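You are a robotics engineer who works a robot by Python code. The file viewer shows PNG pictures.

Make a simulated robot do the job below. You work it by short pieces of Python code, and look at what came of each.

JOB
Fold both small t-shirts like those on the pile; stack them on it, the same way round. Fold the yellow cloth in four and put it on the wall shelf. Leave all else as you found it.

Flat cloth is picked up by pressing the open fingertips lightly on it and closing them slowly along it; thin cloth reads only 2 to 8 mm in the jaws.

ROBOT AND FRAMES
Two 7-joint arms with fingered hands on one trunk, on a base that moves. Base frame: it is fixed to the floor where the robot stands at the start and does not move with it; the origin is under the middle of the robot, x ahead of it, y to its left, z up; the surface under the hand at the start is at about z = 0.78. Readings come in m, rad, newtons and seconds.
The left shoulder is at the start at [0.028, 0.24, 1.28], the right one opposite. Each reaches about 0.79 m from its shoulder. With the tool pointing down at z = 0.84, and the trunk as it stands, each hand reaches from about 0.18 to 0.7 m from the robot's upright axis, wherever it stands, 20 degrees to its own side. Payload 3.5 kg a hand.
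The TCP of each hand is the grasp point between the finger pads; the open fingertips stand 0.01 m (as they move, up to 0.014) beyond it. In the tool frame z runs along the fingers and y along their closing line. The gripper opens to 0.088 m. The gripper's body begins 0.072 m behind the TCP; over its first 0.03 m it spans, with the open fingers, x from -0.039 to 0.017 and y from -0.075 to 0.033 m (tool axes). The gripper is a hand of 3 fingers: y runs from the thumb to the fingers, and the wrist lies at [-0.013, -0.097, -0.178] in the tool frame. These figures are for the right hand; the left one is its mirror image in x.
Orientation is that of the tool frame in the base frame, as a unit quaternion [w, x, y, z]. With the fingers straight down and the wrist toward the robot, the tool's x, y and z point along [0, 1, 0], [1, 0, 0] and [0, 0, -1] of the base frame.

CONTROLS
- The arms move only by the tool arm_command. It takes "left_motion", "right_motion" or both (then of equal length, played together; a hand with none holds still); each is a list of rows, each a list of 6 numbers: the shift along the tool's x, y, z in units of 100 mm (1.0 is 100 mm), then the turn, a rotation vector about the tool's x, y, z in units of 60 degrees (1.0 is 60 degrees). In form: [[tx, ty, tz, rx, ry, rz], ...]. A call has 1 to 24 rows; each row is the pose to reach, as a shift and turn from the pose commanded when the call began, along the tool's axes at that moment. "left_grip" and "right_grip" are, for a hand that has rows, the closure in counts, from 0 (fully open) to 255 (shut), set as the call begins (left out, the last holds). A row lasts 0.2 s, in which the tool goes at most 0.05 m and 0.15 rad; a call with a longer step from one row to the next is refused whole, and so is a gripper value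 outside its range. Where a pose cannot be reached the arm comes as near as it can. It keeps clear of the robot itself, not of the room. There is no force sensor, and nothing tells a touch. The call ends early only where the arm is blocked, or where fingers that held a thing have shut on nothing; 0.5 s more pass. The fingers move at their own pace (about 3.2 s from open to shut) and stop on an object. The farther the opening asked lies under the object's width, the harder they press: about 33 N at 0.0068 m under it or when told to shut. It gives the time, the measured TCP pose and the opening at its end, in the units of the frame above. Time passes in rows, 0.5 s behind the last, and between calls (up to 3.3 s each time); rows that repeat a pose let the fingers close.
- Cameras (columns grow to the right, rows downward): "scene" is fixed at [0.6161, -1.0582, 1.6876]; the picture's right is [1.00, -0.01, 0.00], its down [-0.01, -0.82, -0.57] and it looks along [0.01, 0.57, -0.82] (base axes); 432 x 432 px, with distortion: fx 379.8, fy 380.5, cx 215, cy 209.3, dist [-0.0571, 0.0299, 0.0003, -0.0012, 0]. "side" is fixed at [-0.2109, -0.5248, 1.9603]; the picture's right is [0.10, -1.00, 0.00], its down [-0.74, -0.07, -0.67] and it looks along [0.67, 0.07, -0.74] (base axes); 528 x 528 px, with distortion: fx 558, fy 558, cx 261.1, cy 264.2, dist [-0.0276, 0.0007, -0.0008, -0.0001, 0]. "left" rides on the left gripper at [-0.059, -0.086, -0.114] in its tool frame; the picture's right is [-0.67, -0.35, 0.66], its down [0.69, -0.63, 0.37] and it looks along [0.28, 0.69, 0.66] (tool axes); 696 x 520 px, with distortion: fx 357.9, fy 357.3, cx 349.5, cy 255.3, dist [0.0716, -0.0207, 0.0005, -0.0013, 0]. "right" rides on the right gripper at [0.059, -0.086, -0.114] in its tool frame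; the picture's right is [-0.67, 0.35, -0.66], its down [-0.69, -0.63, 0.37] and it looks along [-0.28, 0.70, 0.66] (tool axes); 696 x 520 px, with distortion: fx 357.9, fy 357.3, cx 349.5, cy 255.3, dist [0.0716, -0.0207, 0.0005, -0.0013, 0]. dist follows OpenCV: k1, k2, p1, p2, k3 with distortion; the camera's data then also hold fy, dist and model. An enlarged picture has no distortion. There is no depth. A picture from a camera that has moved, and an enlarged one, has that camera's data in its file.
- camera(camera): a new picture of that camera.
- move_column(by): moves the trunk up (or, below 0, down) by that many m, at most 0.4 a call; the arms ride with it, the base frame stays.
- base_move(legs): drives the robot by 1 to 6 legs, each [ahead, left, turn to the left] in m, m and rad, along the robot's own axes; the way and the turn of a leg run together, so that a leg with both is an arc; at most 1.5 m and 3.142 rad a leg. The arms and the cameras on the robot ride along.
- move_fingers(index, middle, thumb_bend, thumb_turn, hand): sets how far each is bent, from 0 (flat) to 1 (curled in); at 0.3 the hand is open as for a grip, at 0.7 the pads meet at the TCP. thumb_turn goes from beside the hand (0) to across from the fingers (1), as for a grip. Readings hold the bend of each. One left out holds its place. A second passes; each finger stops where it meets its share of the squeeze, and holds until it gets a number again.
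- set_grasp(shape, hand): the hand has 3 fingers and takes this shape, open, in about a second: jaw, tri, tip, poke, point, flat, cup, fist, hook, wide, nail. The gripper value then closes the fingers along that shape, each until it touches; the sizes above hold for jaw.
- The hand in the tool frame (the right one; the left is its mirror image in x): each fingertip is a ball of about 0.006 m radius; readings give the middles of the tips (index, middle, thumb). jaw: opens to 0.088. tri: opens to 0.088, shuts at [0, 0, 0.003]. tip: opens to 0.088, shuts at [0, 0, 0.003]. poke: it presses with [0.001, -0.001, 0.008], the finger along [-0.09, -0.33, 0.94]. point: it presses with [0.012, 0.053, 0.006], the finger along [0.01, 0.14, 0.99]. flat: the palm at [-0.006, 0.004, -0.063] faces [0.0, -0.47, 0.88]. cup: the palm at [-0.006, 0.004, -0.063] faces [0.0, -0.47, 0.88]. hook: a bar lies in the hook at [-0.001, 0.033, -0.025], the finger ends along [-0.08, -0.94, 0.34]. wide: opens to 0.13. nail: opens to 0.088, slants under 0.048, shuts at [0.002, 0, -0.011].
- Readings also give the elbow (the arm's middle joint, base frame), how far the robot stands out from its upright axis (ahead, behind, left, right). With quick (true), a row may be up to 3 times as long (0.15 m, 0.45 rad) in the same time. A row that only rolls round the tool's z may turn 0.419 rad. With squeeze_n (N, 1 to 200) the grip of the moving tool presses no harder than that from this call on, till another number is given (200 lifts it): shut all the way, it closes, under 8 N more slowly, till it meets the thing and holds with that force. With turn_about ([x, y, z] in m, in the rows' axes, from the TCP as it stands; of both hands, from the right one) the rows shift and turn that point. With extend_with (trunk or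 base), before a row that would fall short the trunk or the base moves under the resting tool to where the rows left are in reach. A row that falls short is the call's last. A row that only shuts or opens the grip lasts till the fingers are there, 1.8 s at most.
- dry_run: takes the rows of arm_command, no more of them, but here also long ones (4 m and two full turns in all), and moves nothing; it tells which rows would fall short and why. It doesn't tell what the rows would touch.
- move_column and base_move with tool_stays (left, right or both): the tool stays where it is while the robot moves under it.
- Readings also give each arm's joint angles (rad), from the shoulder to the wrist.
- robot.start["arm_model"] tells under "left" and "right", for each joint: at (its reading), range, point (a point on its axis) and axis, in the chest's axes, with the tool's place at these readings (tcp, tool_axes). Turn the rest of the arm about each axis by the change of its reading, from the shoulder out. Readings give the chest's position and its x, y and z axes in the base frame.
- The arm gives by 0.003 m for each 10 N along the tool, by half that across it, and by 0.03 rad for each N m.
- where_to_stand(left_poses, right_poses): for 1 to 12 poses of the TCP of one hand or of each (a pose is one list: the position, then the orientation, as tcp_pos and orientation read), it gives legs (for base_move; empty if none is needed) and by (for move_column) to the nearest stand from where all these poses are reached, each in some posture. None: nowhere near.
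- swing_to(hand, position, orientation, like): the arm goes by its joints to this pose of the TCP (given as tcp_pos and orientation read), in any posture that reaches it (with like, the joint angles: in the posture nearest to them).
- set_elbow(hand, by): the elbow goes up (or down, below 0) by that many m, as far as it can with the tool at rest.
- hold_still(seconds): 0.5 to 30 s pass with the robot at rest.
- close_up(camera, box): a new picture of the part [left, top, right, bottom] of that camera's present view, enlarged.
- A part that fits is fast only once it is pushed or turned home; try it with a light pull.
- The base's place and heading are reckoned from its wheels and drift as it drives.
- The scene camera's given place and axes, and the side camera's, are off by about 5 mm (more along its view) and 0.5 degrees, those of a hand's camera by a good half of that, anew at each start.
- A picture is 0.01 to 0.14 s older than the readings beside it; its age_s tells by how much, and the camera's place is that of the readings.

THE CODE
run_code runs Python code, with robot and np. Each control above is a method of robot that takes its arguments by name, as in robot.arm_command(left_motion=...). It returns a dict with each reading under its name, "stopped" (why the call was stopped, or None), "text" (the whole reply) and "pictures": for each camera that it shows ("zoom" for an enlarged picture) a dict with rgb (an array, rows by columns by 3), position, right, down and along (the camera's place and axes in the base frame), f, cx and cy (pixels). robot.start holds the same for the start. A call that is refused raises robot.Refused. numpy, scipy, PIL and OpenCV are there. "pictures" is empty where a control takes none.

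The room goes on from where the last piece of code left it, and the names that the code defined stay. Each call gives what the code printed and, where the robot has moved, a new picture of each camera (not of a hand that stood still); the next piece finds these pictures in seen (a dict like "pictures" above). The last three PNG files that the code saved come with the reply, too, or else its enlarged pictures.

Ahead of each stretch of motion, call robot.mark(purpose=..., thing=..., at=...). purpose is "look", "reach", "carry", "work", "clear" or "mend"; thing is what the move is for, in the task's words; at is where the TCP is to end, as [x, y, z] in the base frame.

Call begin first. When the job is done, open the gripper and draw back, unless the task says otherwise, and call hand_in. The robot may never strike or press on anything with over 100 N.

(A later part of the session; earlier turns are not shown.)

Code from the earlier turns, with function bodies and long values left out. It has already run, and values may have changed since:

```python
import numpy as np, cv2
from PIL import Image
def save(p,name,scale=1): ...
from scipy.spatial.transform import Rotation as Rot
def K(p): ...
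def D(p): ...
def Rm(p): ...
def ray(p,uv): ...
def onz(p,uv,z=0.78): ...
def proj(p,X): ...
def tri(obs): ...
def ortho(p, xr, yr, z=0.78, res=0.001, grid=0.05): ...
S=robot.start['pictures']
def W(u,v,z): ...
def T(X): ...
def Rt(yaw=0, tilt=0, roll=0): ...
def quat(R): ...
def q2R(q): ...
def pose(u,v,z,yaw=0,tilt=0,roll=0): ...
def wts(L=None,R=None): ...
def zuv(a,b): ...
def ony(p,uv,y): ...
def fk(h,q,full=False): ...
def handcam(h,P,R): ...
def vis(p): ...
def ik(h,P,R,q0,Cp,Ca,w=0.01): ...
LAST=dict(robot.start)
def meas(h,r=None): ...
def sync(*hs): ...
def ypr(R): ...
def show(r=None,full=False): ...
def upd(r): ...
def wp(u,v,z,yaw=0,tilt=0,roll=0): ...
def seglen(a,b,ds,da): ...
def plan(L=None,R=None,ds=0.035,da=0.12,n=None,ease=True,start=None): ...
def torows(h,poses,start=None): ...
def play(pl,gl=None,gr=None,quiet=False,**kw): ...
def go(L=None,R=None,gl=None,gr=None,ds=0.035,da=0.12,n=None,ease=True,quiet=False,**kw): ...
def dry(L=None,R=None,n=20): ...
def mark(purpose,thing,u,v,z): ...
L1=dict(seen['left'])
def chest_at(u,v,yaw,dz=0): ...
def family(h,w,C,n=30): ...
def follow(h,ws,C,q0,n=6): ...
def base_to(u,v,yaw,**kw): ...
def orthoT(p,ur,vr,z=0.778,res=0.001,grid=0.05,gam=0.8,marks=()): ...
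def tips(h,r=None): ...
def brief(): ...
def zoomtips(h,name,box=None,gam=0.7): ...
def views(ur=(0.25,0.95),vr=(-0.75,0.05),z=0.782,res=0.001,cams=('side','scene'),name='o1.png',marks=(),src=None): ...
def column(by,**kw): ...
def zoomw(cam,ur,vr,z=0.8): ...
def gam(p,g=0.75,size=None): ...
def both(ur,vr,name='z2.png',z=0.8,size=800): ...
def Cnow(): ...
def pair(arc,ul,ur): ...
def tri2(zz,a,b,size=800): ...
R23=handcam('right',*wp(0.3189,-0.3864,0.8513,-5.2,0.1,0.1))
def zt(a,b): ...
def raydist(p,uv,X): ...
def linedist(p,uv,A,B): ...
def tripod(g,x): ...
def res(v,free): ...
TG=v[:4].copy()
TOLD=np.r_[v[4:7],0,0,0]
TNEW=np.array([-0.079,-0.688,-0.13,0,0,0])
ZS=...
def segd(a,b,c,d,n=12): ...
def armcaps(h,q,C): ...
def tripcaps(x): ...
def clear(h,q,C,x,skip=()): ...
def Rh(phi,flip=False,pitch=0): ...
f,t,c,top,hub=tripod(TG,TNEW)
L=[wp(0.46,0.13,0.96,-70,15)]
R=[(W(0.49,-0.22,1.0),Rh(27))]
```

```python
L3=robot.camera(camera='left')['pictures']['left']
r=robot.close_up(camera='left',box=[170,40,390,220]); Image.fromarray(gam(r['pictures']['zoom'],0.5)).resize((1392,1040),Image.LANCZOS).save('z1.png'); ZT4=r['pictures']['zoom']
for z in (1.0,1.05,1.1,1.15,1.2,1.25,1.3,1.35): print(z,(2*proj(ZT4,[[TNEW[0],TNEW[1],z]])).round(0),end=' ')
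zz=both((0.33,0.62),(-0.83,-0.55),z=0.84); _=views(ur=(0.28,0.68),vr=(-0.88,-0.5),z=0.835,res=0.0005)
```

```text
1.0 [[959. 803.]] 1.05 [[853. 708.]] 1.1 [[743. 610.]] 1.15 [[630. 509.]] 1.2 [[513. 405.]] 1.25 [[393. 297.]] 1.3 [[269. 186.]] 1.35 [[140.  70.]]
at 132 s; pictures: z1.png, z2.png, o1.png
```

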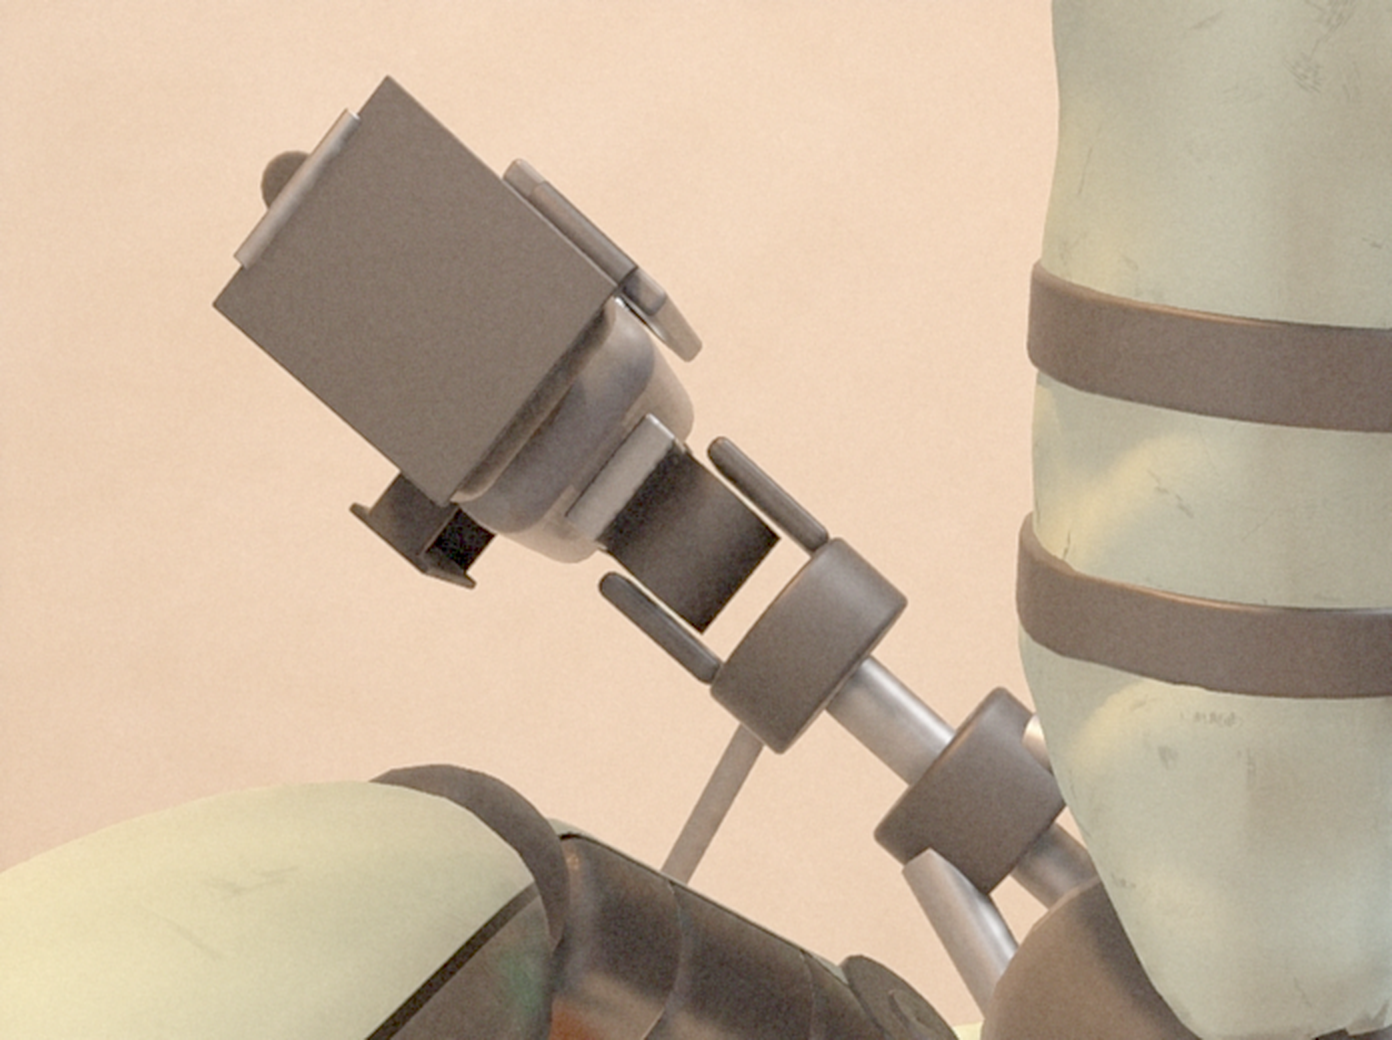

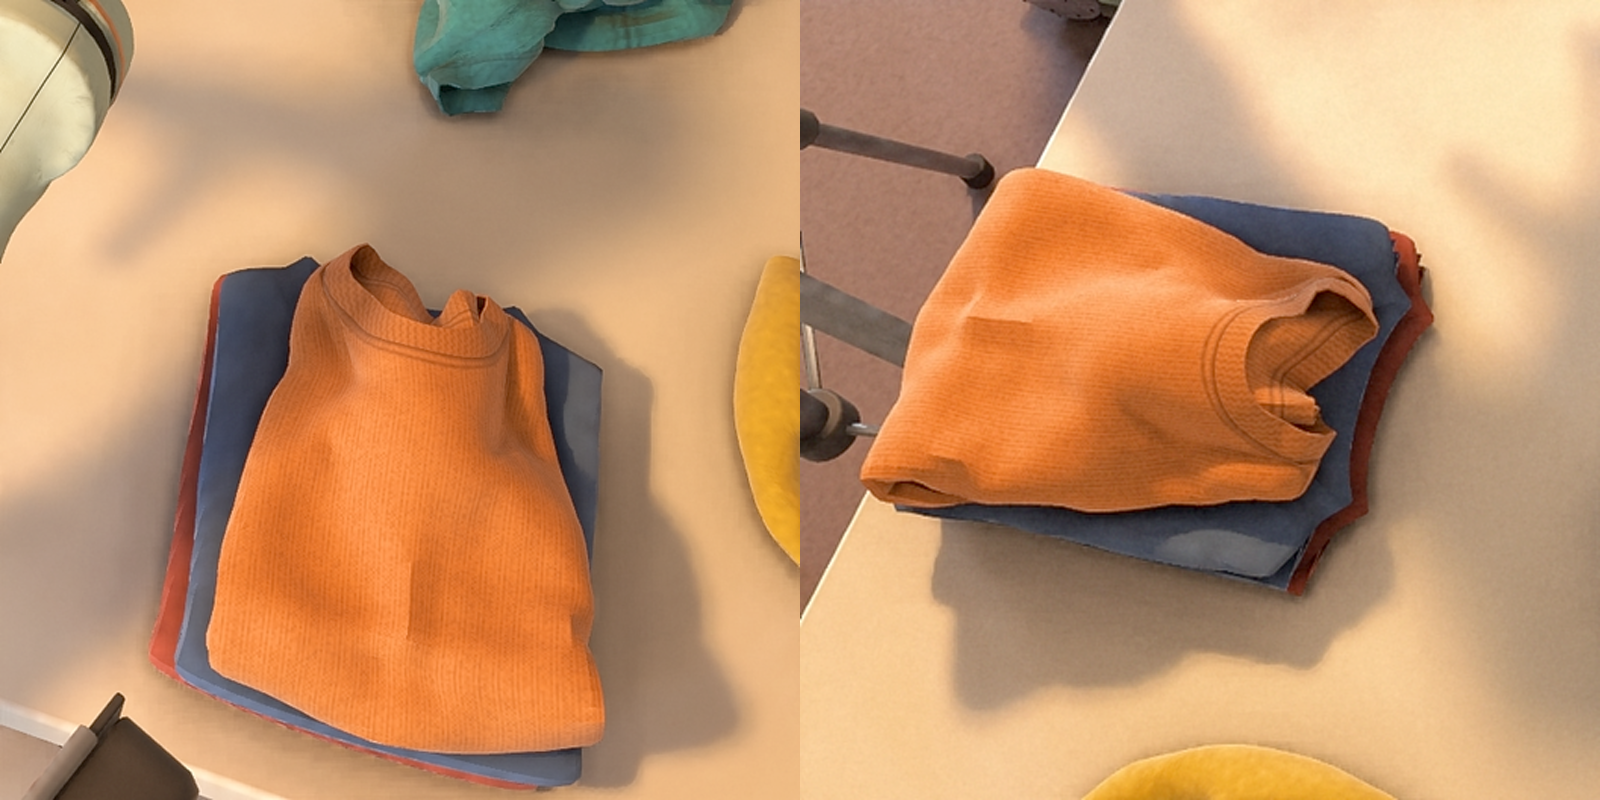

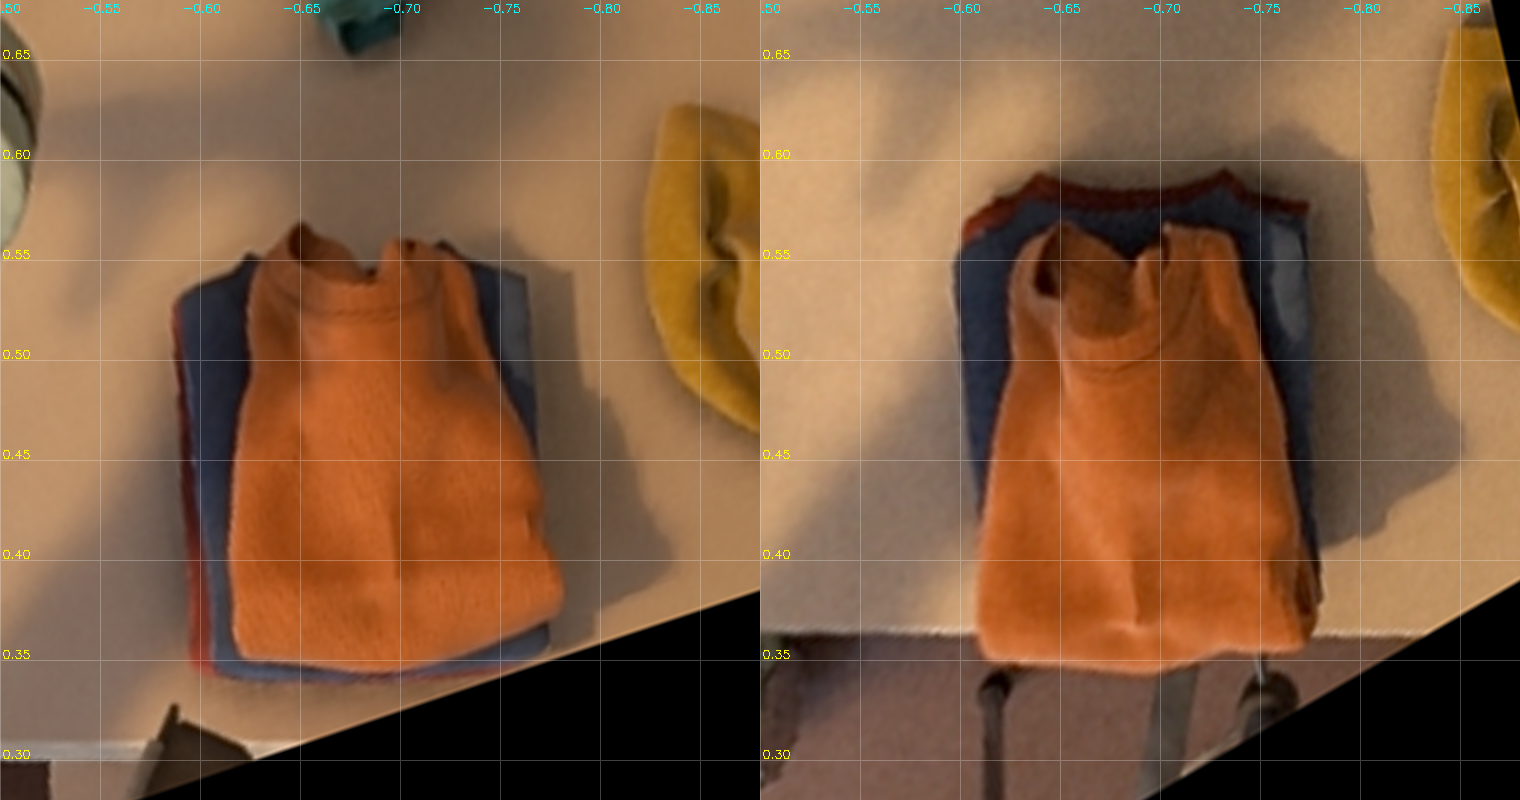

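```python
L=[wp(0.44,0.20,0.96,-68,22)]; R=[(W(0.50,-0.23,1.02),Rh(25))]
t=dry(L,R); print(t)
if t.startswith('every'):
    go(L,R,da=0.13,gr=40)
    C=Cnow(); x,y,hd=LAST['robot x, y, heading']; worst=(9,)
    for a in np.linspace(0,-60,13):
        Rz=Rot.from_euler('z',a,degrees=True).as_matrix(); b=np.array([x,y,0]); Ck=(b+Rz@(C[0]-b),Rz@C[1])
        print(a,clear('right',np.array(LAST['right_joint angles']),Ck,TNEW),clear('left',np.array(LAST['left_joint angles']),Ck,TNEW))
```

```text
every row is in reach
left fingertips at the last pose, as now bent (base frame): [[0.472, 0.071, 0.965], [0.486, 0.072, 0.965], [0.471, 0.111, 0.949]]
right fingertips at the last pose, as now bent (base frame): [[0.445, -0.385, 1.025], [0.445, -0.386, 1.011], [0.426, -0.294, 1.02]]
t 138.7 stopped: None
  left uvz [0.4399 0.1988 0.9592] ypr [-68.1  22.2   0.1] w 0.0324 cmd-meas [0.0001 0.0012 0.0008] elbow [0.19 0.55 1.13] q [0.87, 1.5, -0.84, 2.15, 2.22, -0.56, -0.56]
  right uvz [ 0.5008 -0.23    1.0196] ypr [-64.9  -0.2  89.8] w 0.0752 cmd-meas [-0.0008 -0.      0.0004] elbow [ 0.14 -0.46  0.97] q [0.34, 1.03, -0.53, 2.41, 2.16, 1.53, -0.65]
  base [0.003 0.027] -0.1 chest [0.02  0.029 1.137] out [0.53, 0.25, 0.59, 0.56] trunk [-0.214, 0.241]
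0.0 (np.float64(0.138), 'upper2') (np.float64(0.778), 'upper5')
-5.0 (np.float64(0.114), 'upper2') (np.float64(0.771), 'upper5')
-10.0 (np.float64(0.101), 'fore2') (np.float64(0.763), 'upper5')
-15.0 (np.float64(0.101), 'upper2') (np.float64(0.746), 'palm5')
-20.0 (np.float64(0.115), 'fore2') (np.float64(0.714), 'palm5')
-25.0 (np.float64(0.139), 'upper2') (np.float64(0.68), 'palm5')
-30.0 (np.float64(0.165), 'fore2') (np.float64(0.645), 'palm5')
-35.0 (np.float64(0.167), 'palm4') (np.float64(0.609), 'palm5')
-40.0 (np.float64(0.142), 'palm4') (np.float64(0.572), 'palm5')
-45.0 (np.float64(0.122), 'fing4') (np.float64(0.535), 'palm5')
-50.0 (np.float64(0.094), 'fing4') (np.float64(0.497), 'palm5')
-55.0 (np.float64(0.08), 'fing4') (np.float64(0.458), 'fing0')
-60.0 (np.float64(0.08), 'fing2') (np.float64(0.419), 'fing0')
at 139 s; pictures: scene, right, left, side
```

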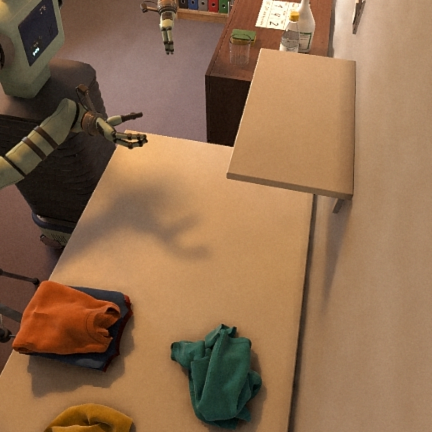

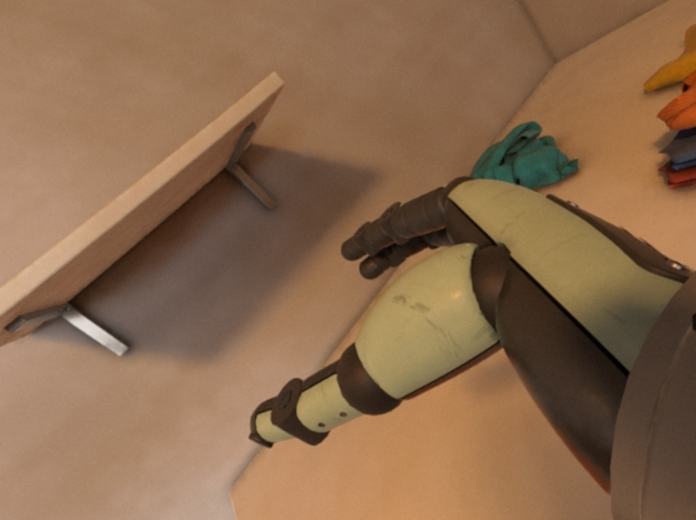

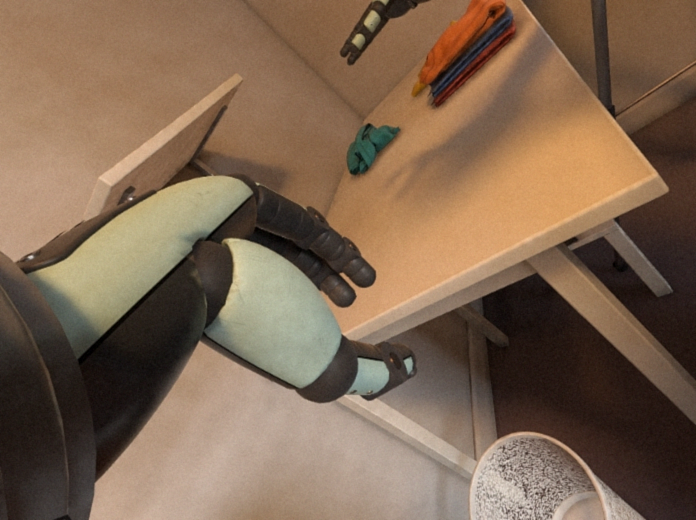

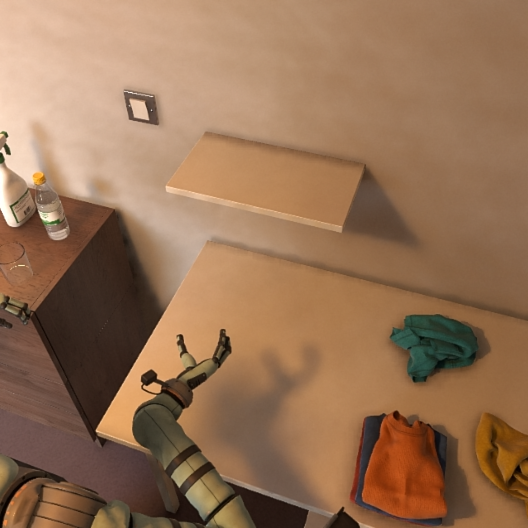

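```python
X,e=tri([(ZT4,zt(214,304)),(ZS,(215,414))]); print('head end top corner',T(X).round(3),e); print('bottom corner',[T(onz(ZT4,zt(448,503),z)).round(3) for z in (1.13,1.15,1.17)])
r=base_to(0.0,0.05,-58)
R4=robot.camera(camera='right')['pictures']['right']; L4=robot.camera(camera='left')['pictures']['left']
def drawtrip(p,x,g=0.6,sc=2):
    im=cv2.resize(gam(p,g),None,fx=sc,fy=sc,interpolation=cv2.INTER_CUBIC); f,t,c,top,hub=tripod(TG,x)
    for a,b in [(f[i],t[i]) for i in range(3)]+[(hub,top+[0,0,0.1])]:
        Ps=np.linspace(a,b,30); ok=((Ps-p['position'])@p['along'])>0.55*np.linalg.norm(Ps-p['position'],axis=1)
        for q in proj(p,Ps)[ok]: cv2.circle(im,(int(q[0]*sc+sc/2),int(q[1]*sc+sc/2)),2,(0,255,0),-1)
    return im
Image.fromarray(drawtrip(R4,TNEW)).save('z1.png'); Image.fromarray(drawtrip(L4,TNEW)).save('z2.png')
```

```text
head end top corner [ 0.172 -0.576  1.248] [0.0043450055707034505, 0.004345005570703478]
bottom corner [array([ 0.234, -0.399,  1.13 ]), array([ 0.199, -0.49 ,  1.15 ]), array([ 0.165, -0.581,  1.17 ])]
t 141.6 stopped: None
  left uvz [ 0.3674 -0.2395  0.9592] ypr [-127.8   22.1    0.1] w 0.0324 cmd-meas [0. 0. 0.] elbow [0.54 0.16 1.13] q [0.87, 1.5, -0.84, 2.15, 2.22, -0.56, -0.56]
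  right uvz [ 0.028  -0.5091  1.0193] ypr [-124.4   -0.2   89.8] w 0.0752 cmd-meas [0. 0. 0.] elbow [-0.35 -0.31  0.97] q [0.34, 1.03, -0.53, 2.41, 2.16, 1.52, -0.65]
  base [-0.002  0.049] -59.7 chest [0.009 0.037 1.137] out [0.53, 0.26, 0.59, 0.56] trunk [-0.214, 0.24]
at 142 s; pictures: scene, right, left, side, z1.png, z2.png
```

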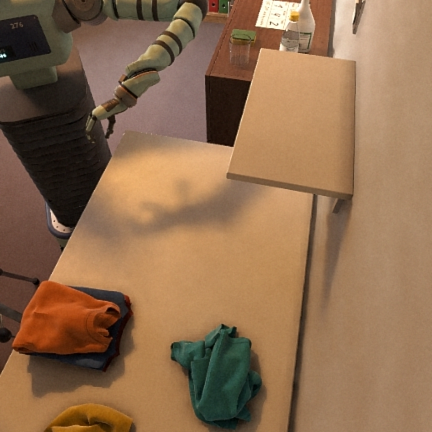

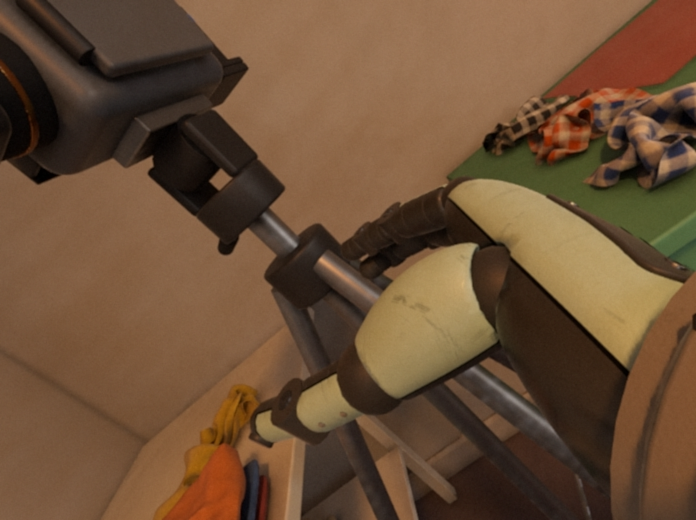

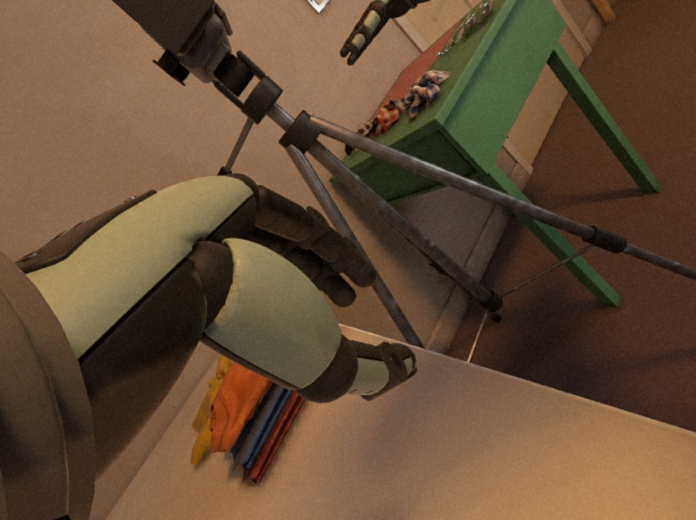

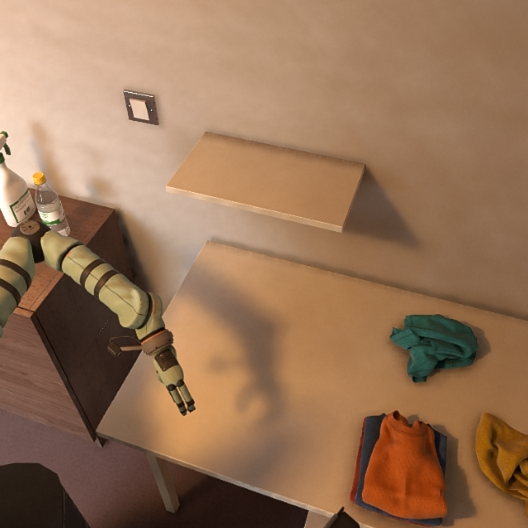

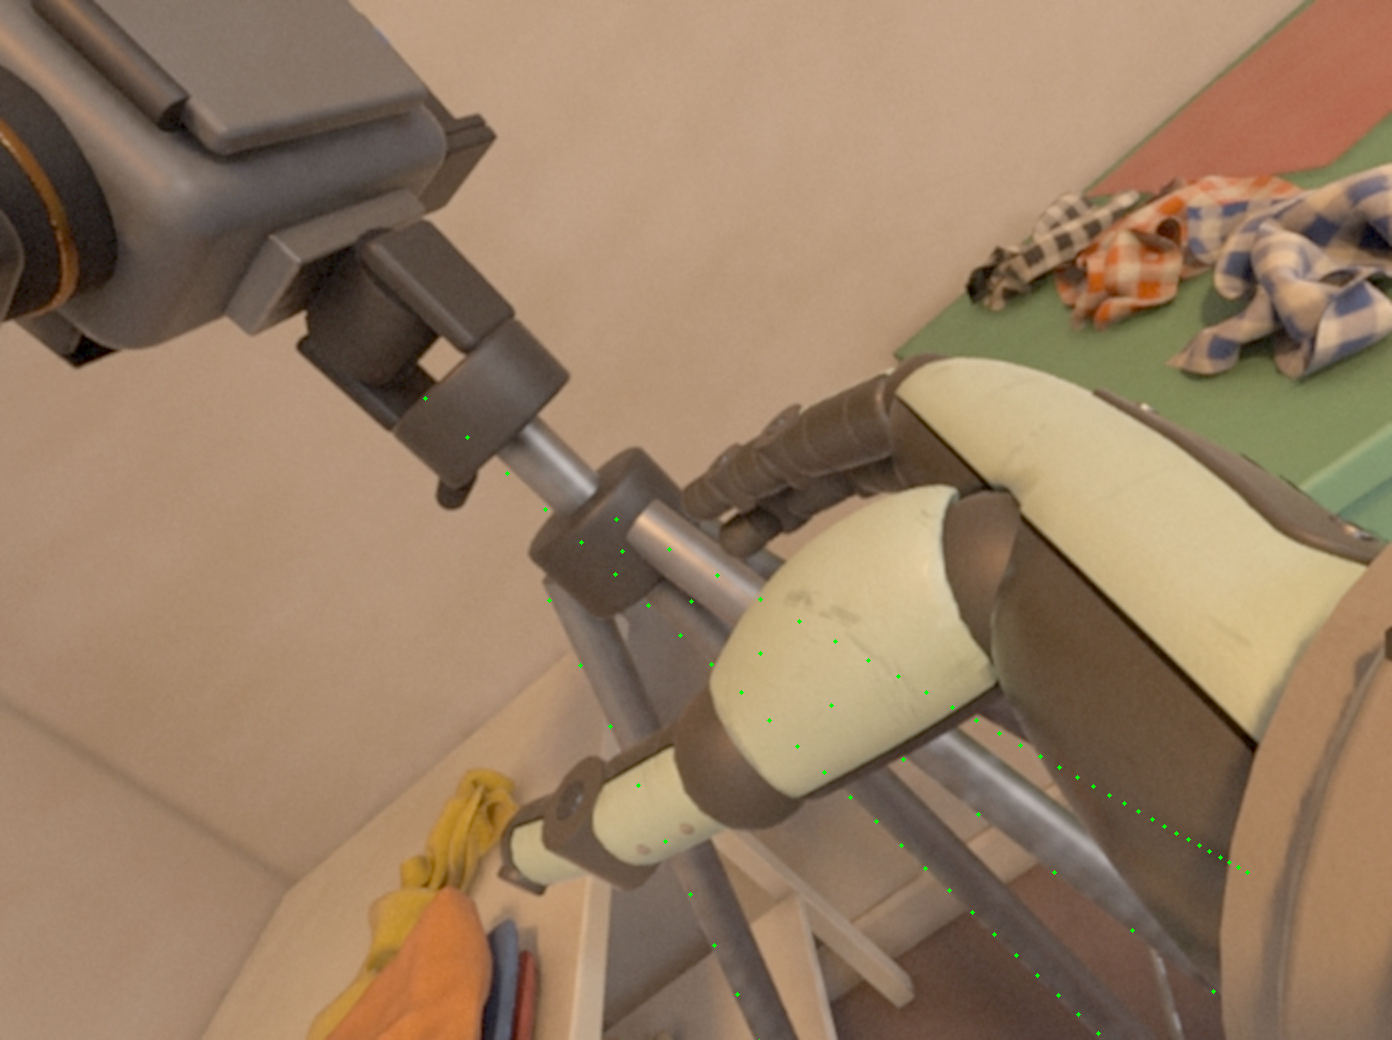

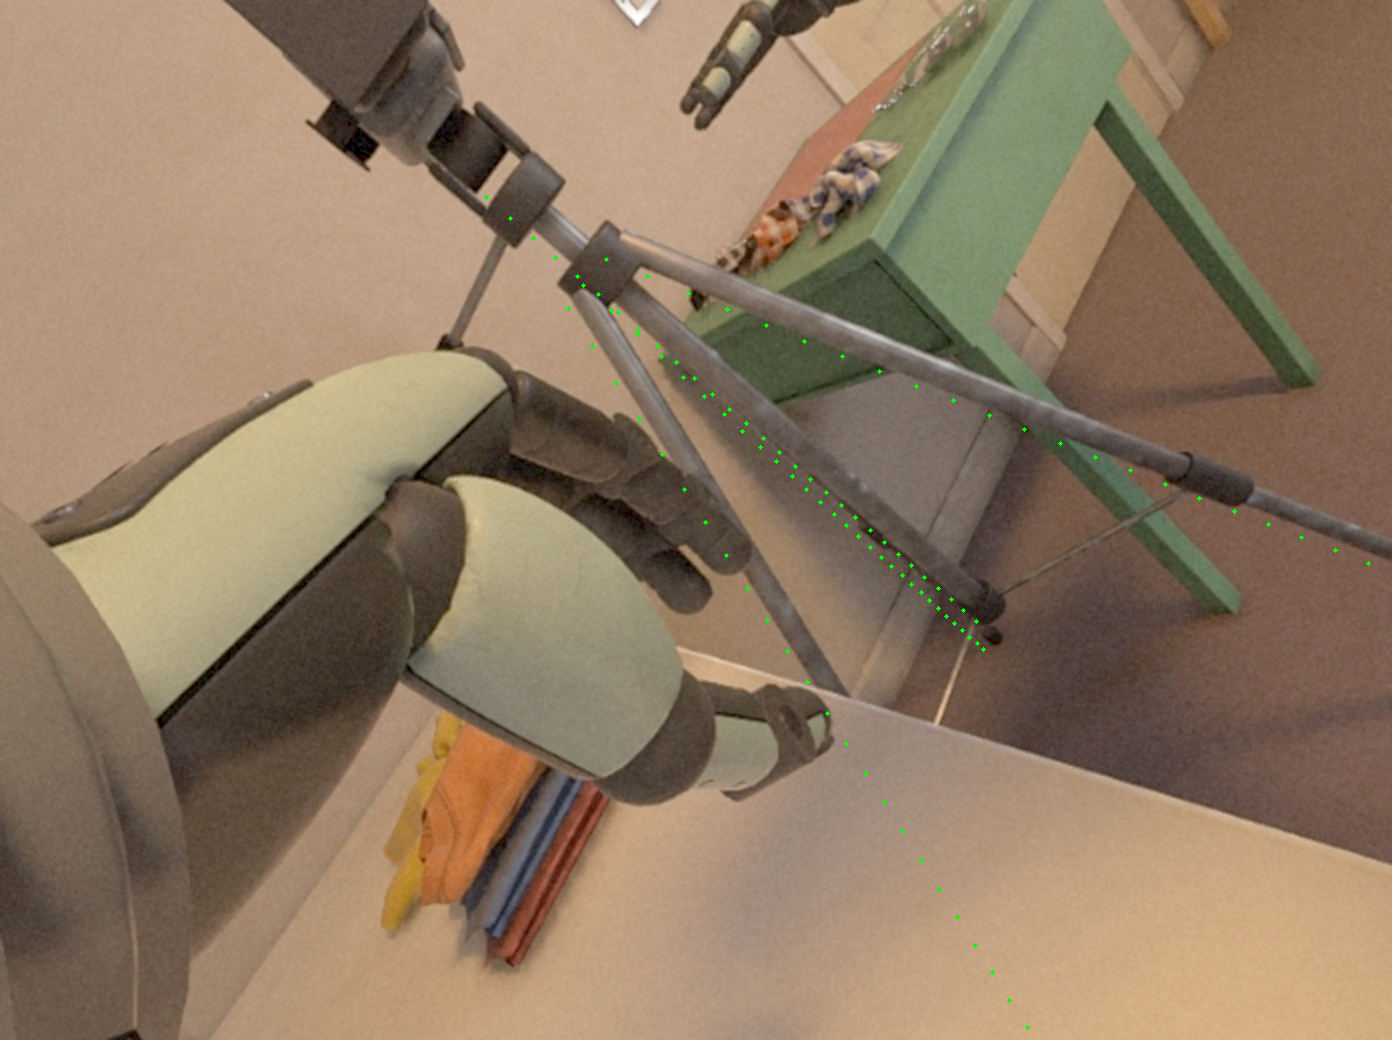

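```python
Xp,e=tri([(R4,zt(555,466)),(L4,zt(563,232))]); print('pole mid',T(Xp).round(4),e)
X,e=tri([(R4,zt(606,531)),(L4,zt(602,262))]); print('collar',T(X).round(4),e)
X,e=tri([(R4,zt(482,402)),(L4,zt(523,198))]); print('pan base',T(X).round(4),e)
print('green foot now',T(onz(L4,zt(1236,612),0)).round(3),'was',T(onz(L1,(585.5,122),0)).round(3), 'L3',T(onz(L3,(643,347),0)).round(3))
print('green foot2 now',T(onz(L4,zt(1311,386),0)).round(3),'L3',T(onz(L3,(691,235),0)).round(3))
print('tripod foot 2',T(onz(L4,zt(992,636),0.012)).round(3),'L3',T(onz(L3,(521,350),0.012)).round(3))
print('table edge',T(onz(L4,zt(1390,864),0.781)).round(3),T(onz(L4,zt(680,648),0.781)).round(3))
```

```text
pole mid [ 0.0632 -0.6817  1.0414] [0.0022447641637862573, 0.0022447641637863415]
collar [ 0.0657 -0.6728  1.0048] [0.004212932910595041, 0.004212932910595167]
pan base [ 0.0649 -0.6807  1.0809] [0.0024571615050519094, 0.002457161505051491]
green foot now [-0.205 -0.691  0.   ] was [-0.182 -0.703  0.   ] L3 [-0.189 -0.694  0.   ]
green foot2 now [-0.632 -0.682  0.   ] L3 [-0.615 -0.692  0.   ]
tripod foot 2 [-0.117 -1.063  0.012] L3 [-0.094 -1.064  0.012]
table edge [ 0.321 -0.2    0.781] [ 0.308 -0.624  0.781]
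at 142 s; pictures: none, as the robot has not moved
```

```python
PP=W(0.064,-0.681,1.044); Rg=Rh(-45)
R=[(PP-0.075*Rg[:,2]+[0,0,0.003],Rg),(PP-0.035*Rg[:,2],Rg)]
t=dry(R=R+[(PP+0.013*Rg[:,2],Rg),(W(-0.08,-0.674,1.06)+0.013*Rh(-22)[:,2],Rh(-22))]); print(t)
if t.startswith('every'):
    go(R=R,ds=0.02)
    R5=robot.camera(camera='right')['pictures']['right']
    im=cv2.resize(gam(R5,0.6),None,fx=2,fy=2,interpolation=cv2.INTER_CUBIC)
    for q in proj(R5,[PP+[0,0,d] for d in (-0.02,0,0.02)]): cv2.circle(im,(int(q[0]*2+1),int(q[1]*2+1)),4,(0,255,0),-1)
    Image.fromarray(im).save('z1.png')
    r=robot.close_up(camera='left',box=[230,40,390,180]); Image.fromarray(gam(r['pictures']['zoom'],0.6)).save('z2.png')
```

```text
every row is in reach
right fingertips at the last pose, as now bent (base frame): [[-0.246, -0.681, 1.065], [-0.247, -0.681, 1.051], [-0.197, -0.61, 1.06]]
t 144.6 stopped: None
  left uvz [ 0.3672 -0.2386  0.9596] ypr [-127.7   22.2    0.1] w 0.0324 cmd-meas [ 0.0002 -0.0009 -0.0004] elbow [0.54 0.16 1.13] q [0.87, 1.5, -0.84, 2.15, 2.22, -0.56, -0.56]
  right uvz [ 0.0379 -0.6557  1.044 ] ypr [-135.     0.    89.9] w 0.0752 cmd-meas [ 0.0014 -0.0006  0.    ] elbow [-0.29 -0.36  0.98] q [0.64, 0.95, -0.49, 1.94, 2.35, 1.4, -0.64]
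  base [-0.002  0.049] -59.6 chest [0.008 0.037 1.137] out [0.66, 0.26, 0.59, 0.53] trunk [-0.214, 0.24]
at 145 s; pictures: scene, right, side, z1.png, z2.png
```

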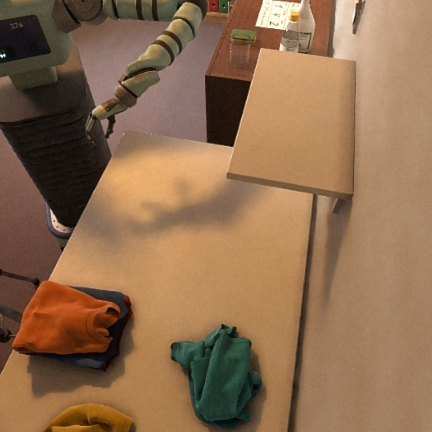

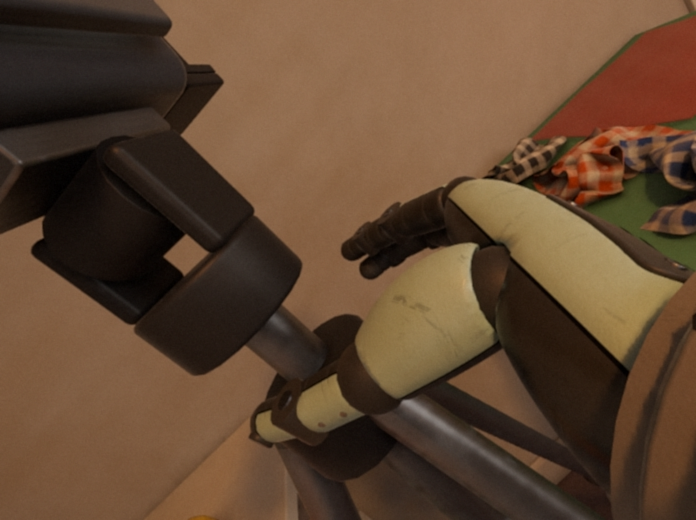

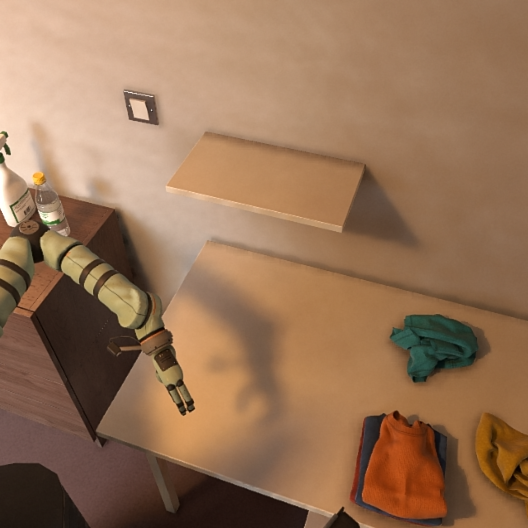

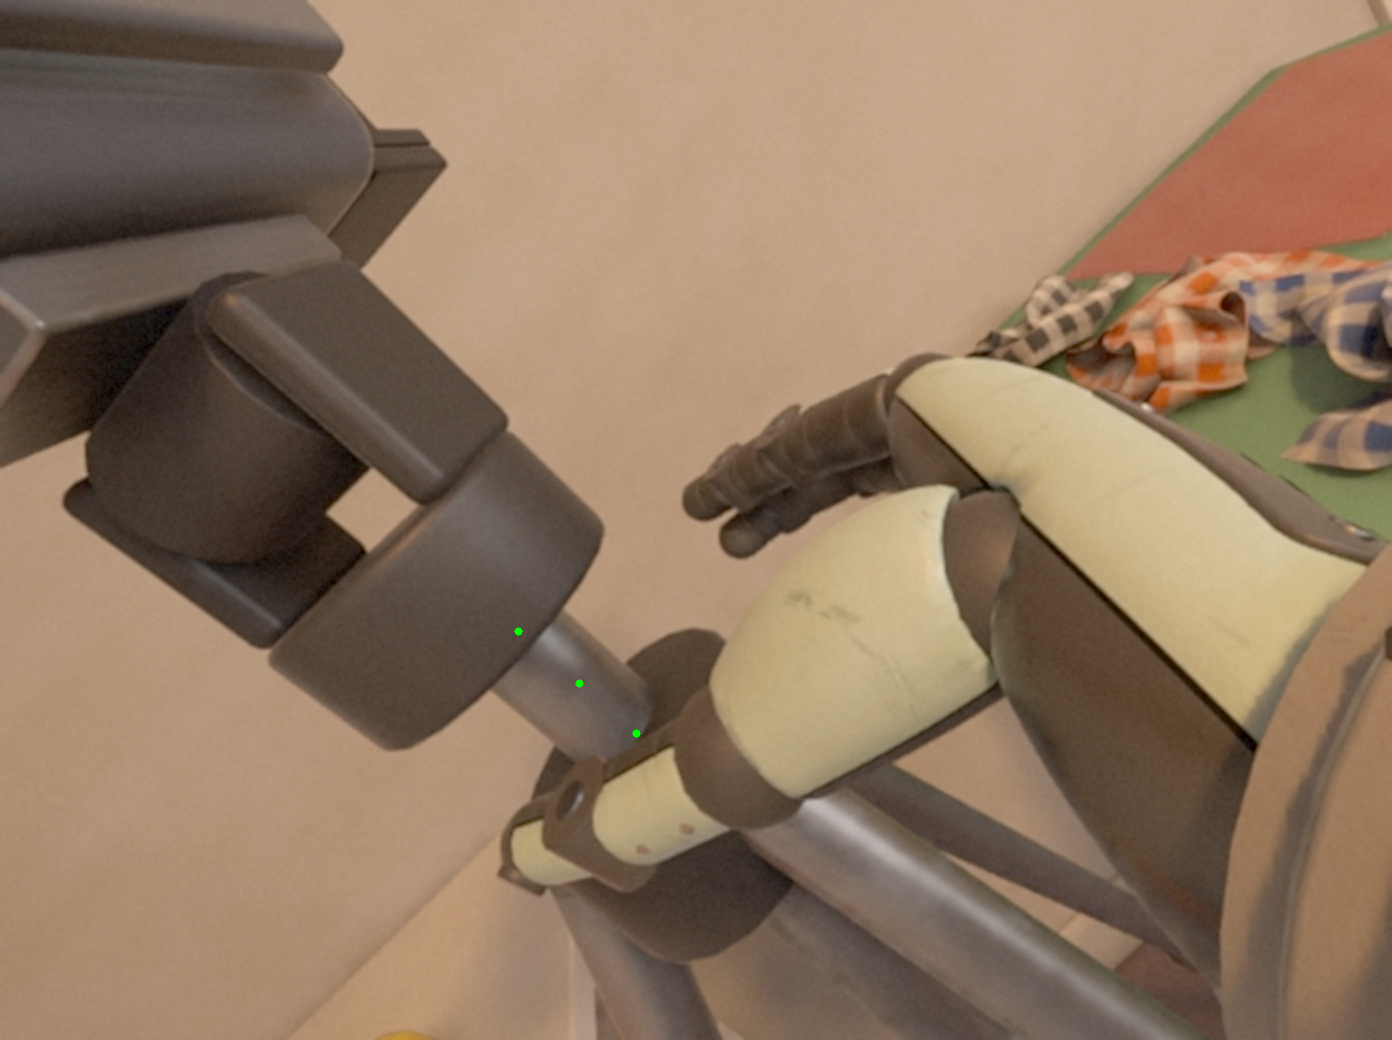

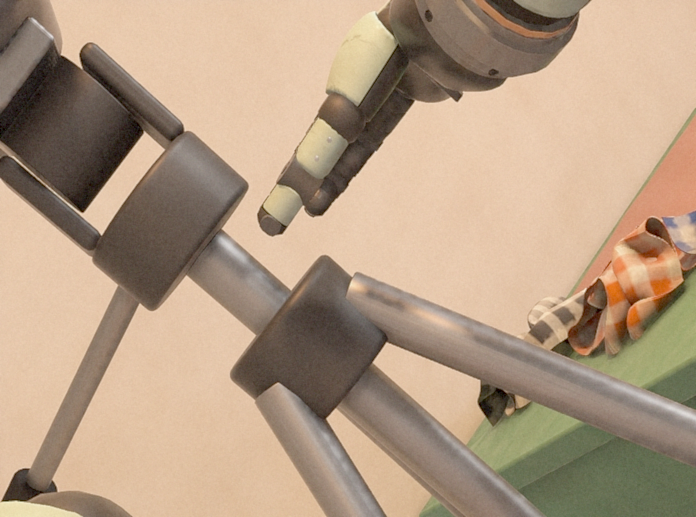

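```python
PG=PP+0.014*Rg[:,2]+[0,0,0.003]
go(R=[(PG,Rg)],ds=0.015,quiet=True)
go(R=[(PG,Rg)],gr=255,n=10,quiet=True); show(full=True)
go(R=[(PG+[0,0,0.022],Rg)],n=6); show(full=True)
L5=robot.camera(camera='left')['pictures']['left']
Image.fromarray(np.hstack([gam(L4,0.6),gam(L5,0.6)])).save('z1.png')
r=robot.close_up(camera='left',box=[230,40,390,180]); Image.fromarray(gam(r['pictures']['zoom'],0.6)).save('z2.png')
```

```text
t 150.9 stopped: None
  left uvz [ 0.3681 -0.2392  0.9592] ypr [-127.7   22.2    0. ] w 0.0324 cmd-meas [-0.0007 -0.0003  0.    ] elbow [0.54 0.16 1.14] q [0.87, 1.51, -0.84, 2.16, 2.22, -0.56, -0.56]
    tips [[-0.0045, 0.0211, 0.0028], [0.0092, 0.022, 0.0028], [-0.0001, -0.0226, 0.0021]] [0.56, 0.56, 0.55, 1.0]
  right uvz [ 0.0755 -0.6931  1.0469] ypr [-135.     0.    89.9] w 0.0158 cmd-meas [-0.0016  0.0022  0.0001] elbow [-0.24 -0.38  0.98] q [0.78, 0.85, -0.53, 1.74, 2.37, 1.32, -0.63]
    tips [[0.0052, 0.0153, 0.0032], [-0.0098, 0.0162, 0.0032], [0.0005, -0.0096, 0.0014]] [0.62, 0.61, 0.65, 1.0]
  base [-0.002  0.049] -59.6 chest [0.01  0.035 1.137] out [0.7, 0.26, 0.59, 0.5] trunk [-0.214, 0.24]
t 152.6 stopped: None
  left uvz [ 0.3661 -0.2423  0.9596] ypr [-127.7   22.     0.2] w 0.0324 cmd-meas [ 0.0013  0.0028 -0.0004] elbow [0.54 0.16 1.14] q [0.86, 1.52, -0.83, 2.17, 2.22, -0.56, -0.56]
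  right uvz [ 0.0707 -0.6942  1.059 ] ypr [-135.3   -1.8   91.4] w 0.0144 cmd-meas [0.0032 0.0033 0.01  ] elbow [-0.25 -0.38  0.99] q [0.78, 0.86, -0.5, 1.78, 2.38, 1.35, -0.64]
  base [-0.002  0.049] -59.6 chest [0.009 0.029 1.136] out [0.7, 0.26, 0.58, 0.51] trunk [-0.214, 0.24]
t 152.6 stopped: None
  left uvz [ 0.3661 -0.2423  0.9596] ypr [-127.7   22.     0.2] w 0.0324 cmd-meas [ 0.0013  0.0028 -0.0004] elbow [0.54 0.16 1.14] q [0.86, 1.52, -0.83, 2.17, 2.22, -0.56, -0.56]
    tips [[-0.0045, 0.0211, 0.0028], [0.0092, 0.022, 0.0028], [-0.0001, -0.0226, 0.0021]] [0.56, 0.56, 0.55, 1.0]
  right uvz [ 0.0707 -0.6942  1.059 ] ypr [-135.3   -1.8   91.4] w 0.0144 cmd-meas [0.0032 0.0033 0.01  ] elbow [-0.25 -0.38  0.99] q [0.78, 0.86, -0.5, 1.78, 2.38, 1.35, -0.64]
    tips [[0.002, 0.0123, 0.0019], [-0.009, 0.0128, 0.0017], [-0.0044, -0.0077, -0.0002]] [0.64, 0.65, 0.65, 1.0]
  base [-0.002  0.049] -59.6 chest [0.009 0.029 1.136] out [0.7, 0.26, 0.58, 0.51] trunk [-0.214, 0.24]
at 153 s; pictures: scene, right, left, side, z1.png, z2.png
```

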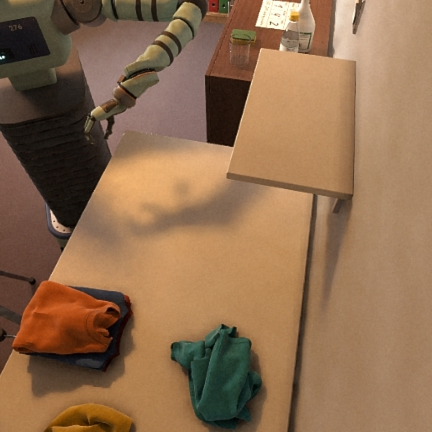

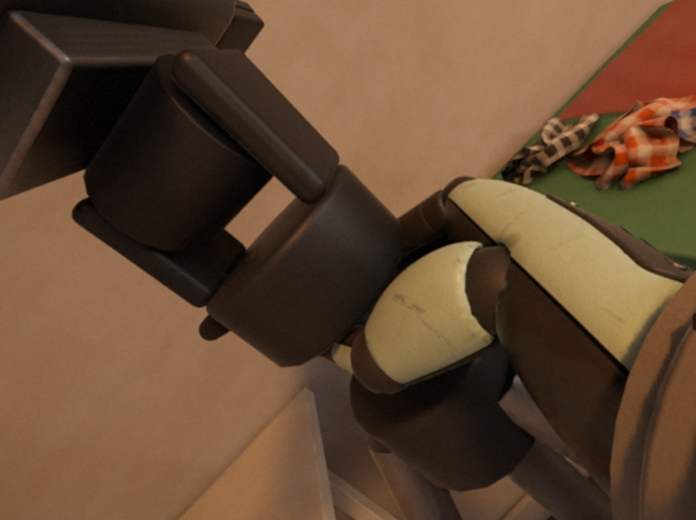

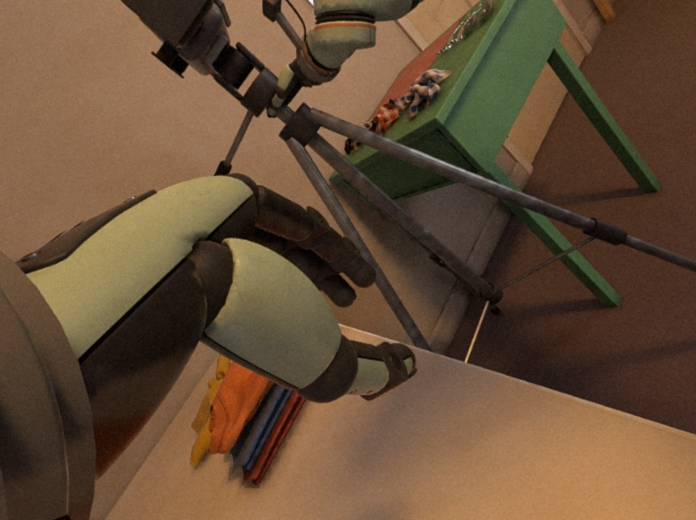

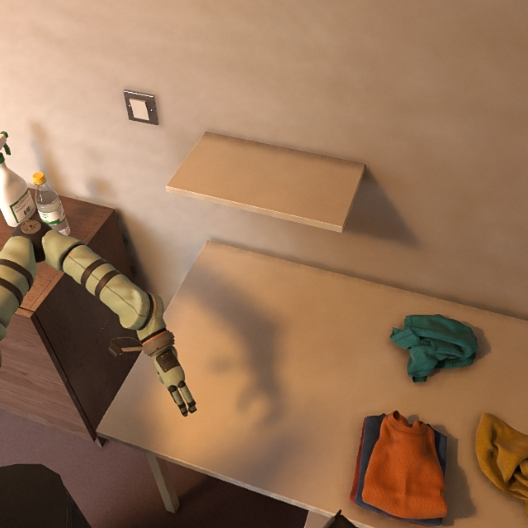

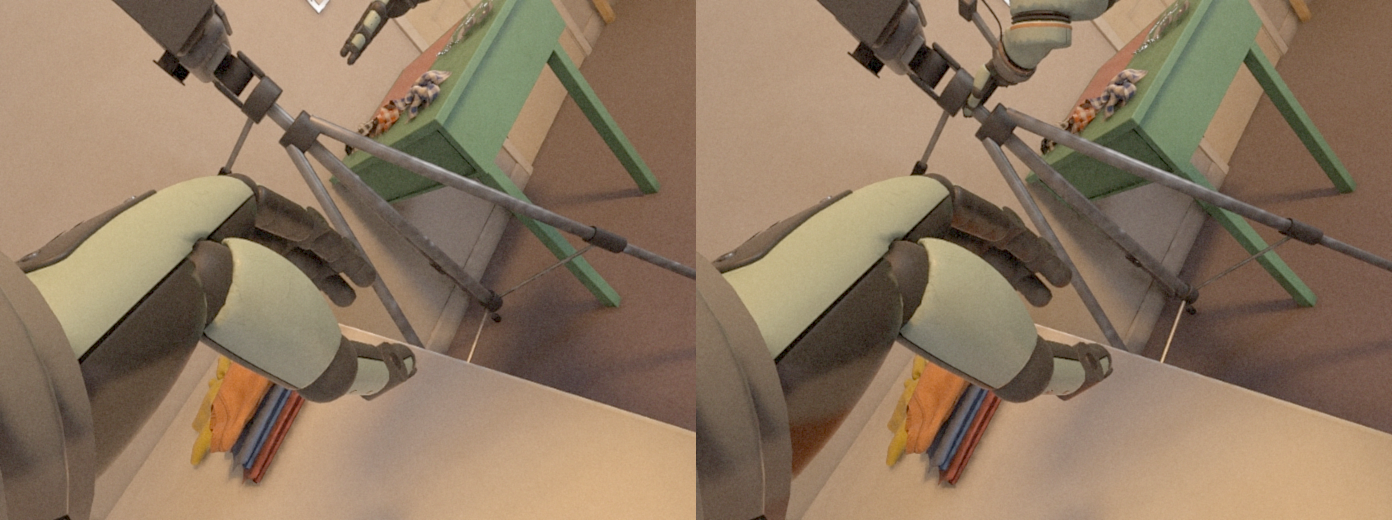

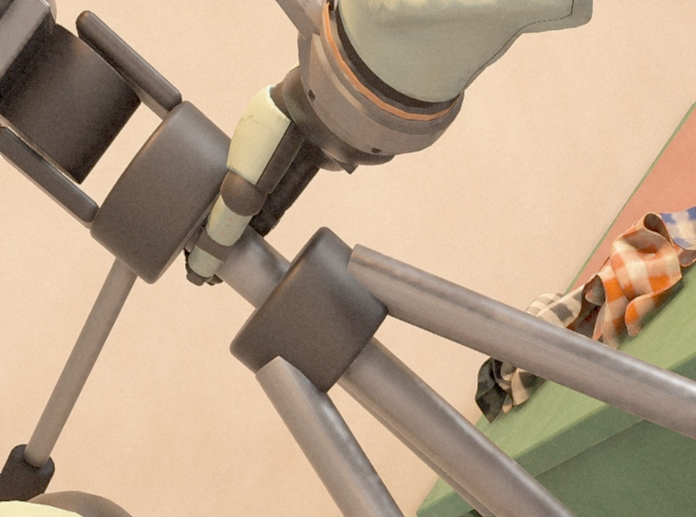

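```python
def polepose(u,v,z,phi): Rr=Rh(phi); return (W(u,v,z)+0.014*Rr[:,2],Rr)
go(R=[polepose(0.055,-0.681,1.076,-45),polepose(0.02,-0.681,1.076,-44),polepose(-0.015,-0.678,1.076,-38)],ds=0.007,da=0.02)
show(full=True)
L5=robot.camera(camera='left')['pictures']['left']
def xT(u,v,hdg,z=0): P=W(u,v,0); return np.array([P[0],P[1],np.radians(hdg),0,0,z])
Image.fromarray(drawtrip(L5,xT(-0.018,-0.682,-7.4+1.3+7,0.012))).save('z1.png')
r=robot.close_up(camera='scene',box=[0,240,110,350]); Image.fromarray(gam(r['pictures']['zoom'],0.6,700)).save('z2.png')
```

```text
t 155.8 stopped: None
  left uvz [ 0.3661 -0.2423  0.9588] ypr [-127.6   21.9   -0. ] w 0.0324 cmd-meas [0.0013 0.0029 0.0004] elbow [0.54 0.16 1.14] q [0.86, 1.51, -0.83, 2.16, 2.23, -0.56, -0.57]
  right uvz [-0.0067 -0.6904  1.0737] ypr [-128.2   -0.7   90.1] w 0.0133 cmd-meas [0.0027 0.0038 0.0023] elbow [-0.33 -0.35  1.01] q [0.55, 1.1, -0.3, 1.91, 2.67, 1.06, -0.56]
  base [-0.002  0.049] -59.6 chest [0.008 0.029 1.137] out [0.65, 0.26, 0.58, 0.57] trunk [-0.214, 0.24]
t 155.8 stopped: None
  left uvz [ 0.3661 -0.2423  0.9588] ypr [-127.6   21.9   -0. ] w 0.0324 cmd-meas [0.0013 0.0029 0.0004] elbow [0.54 0.16 1.14] q [0.86, 1.51, -0.83, 2.16, 2.23, -0.56, -0.57]
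    tips [[-0.0045, 0.0211, 0.0028], [0.0092, 0.022, 0.0028], [-0.0001, -0.0226, 0.0021]] [0.56, 0.56, 0.55, 1.0]
  right uvz [-0.0067 -0.6904  1.0737] ypr [-128.2   -0.7   90.1] w 0.0133 cmd-meas [0.0027 0.0038 0.0023] elbow [-0.33 -0.35  1.01] q [0.55, 1.1, -0.3, 1.91, 2.67, 1.06, -0.56]
    tips [[0.0022, 0.0101, 0.0006], [-0.0086, 0.0086, 0.0007], [-0.0021, -0.0061, -0.0007]] [0.69, 0.7, 0.65, 1.0]
  base [-0.002  0.049] -59.6 chest [0.008 0.029 1.137] out [0.65, 0.26, 0.58, 0.57] trunk [-0.214, 0.24]
at 156 s; pictures: scene, right, side, z1.png, z2.png
```

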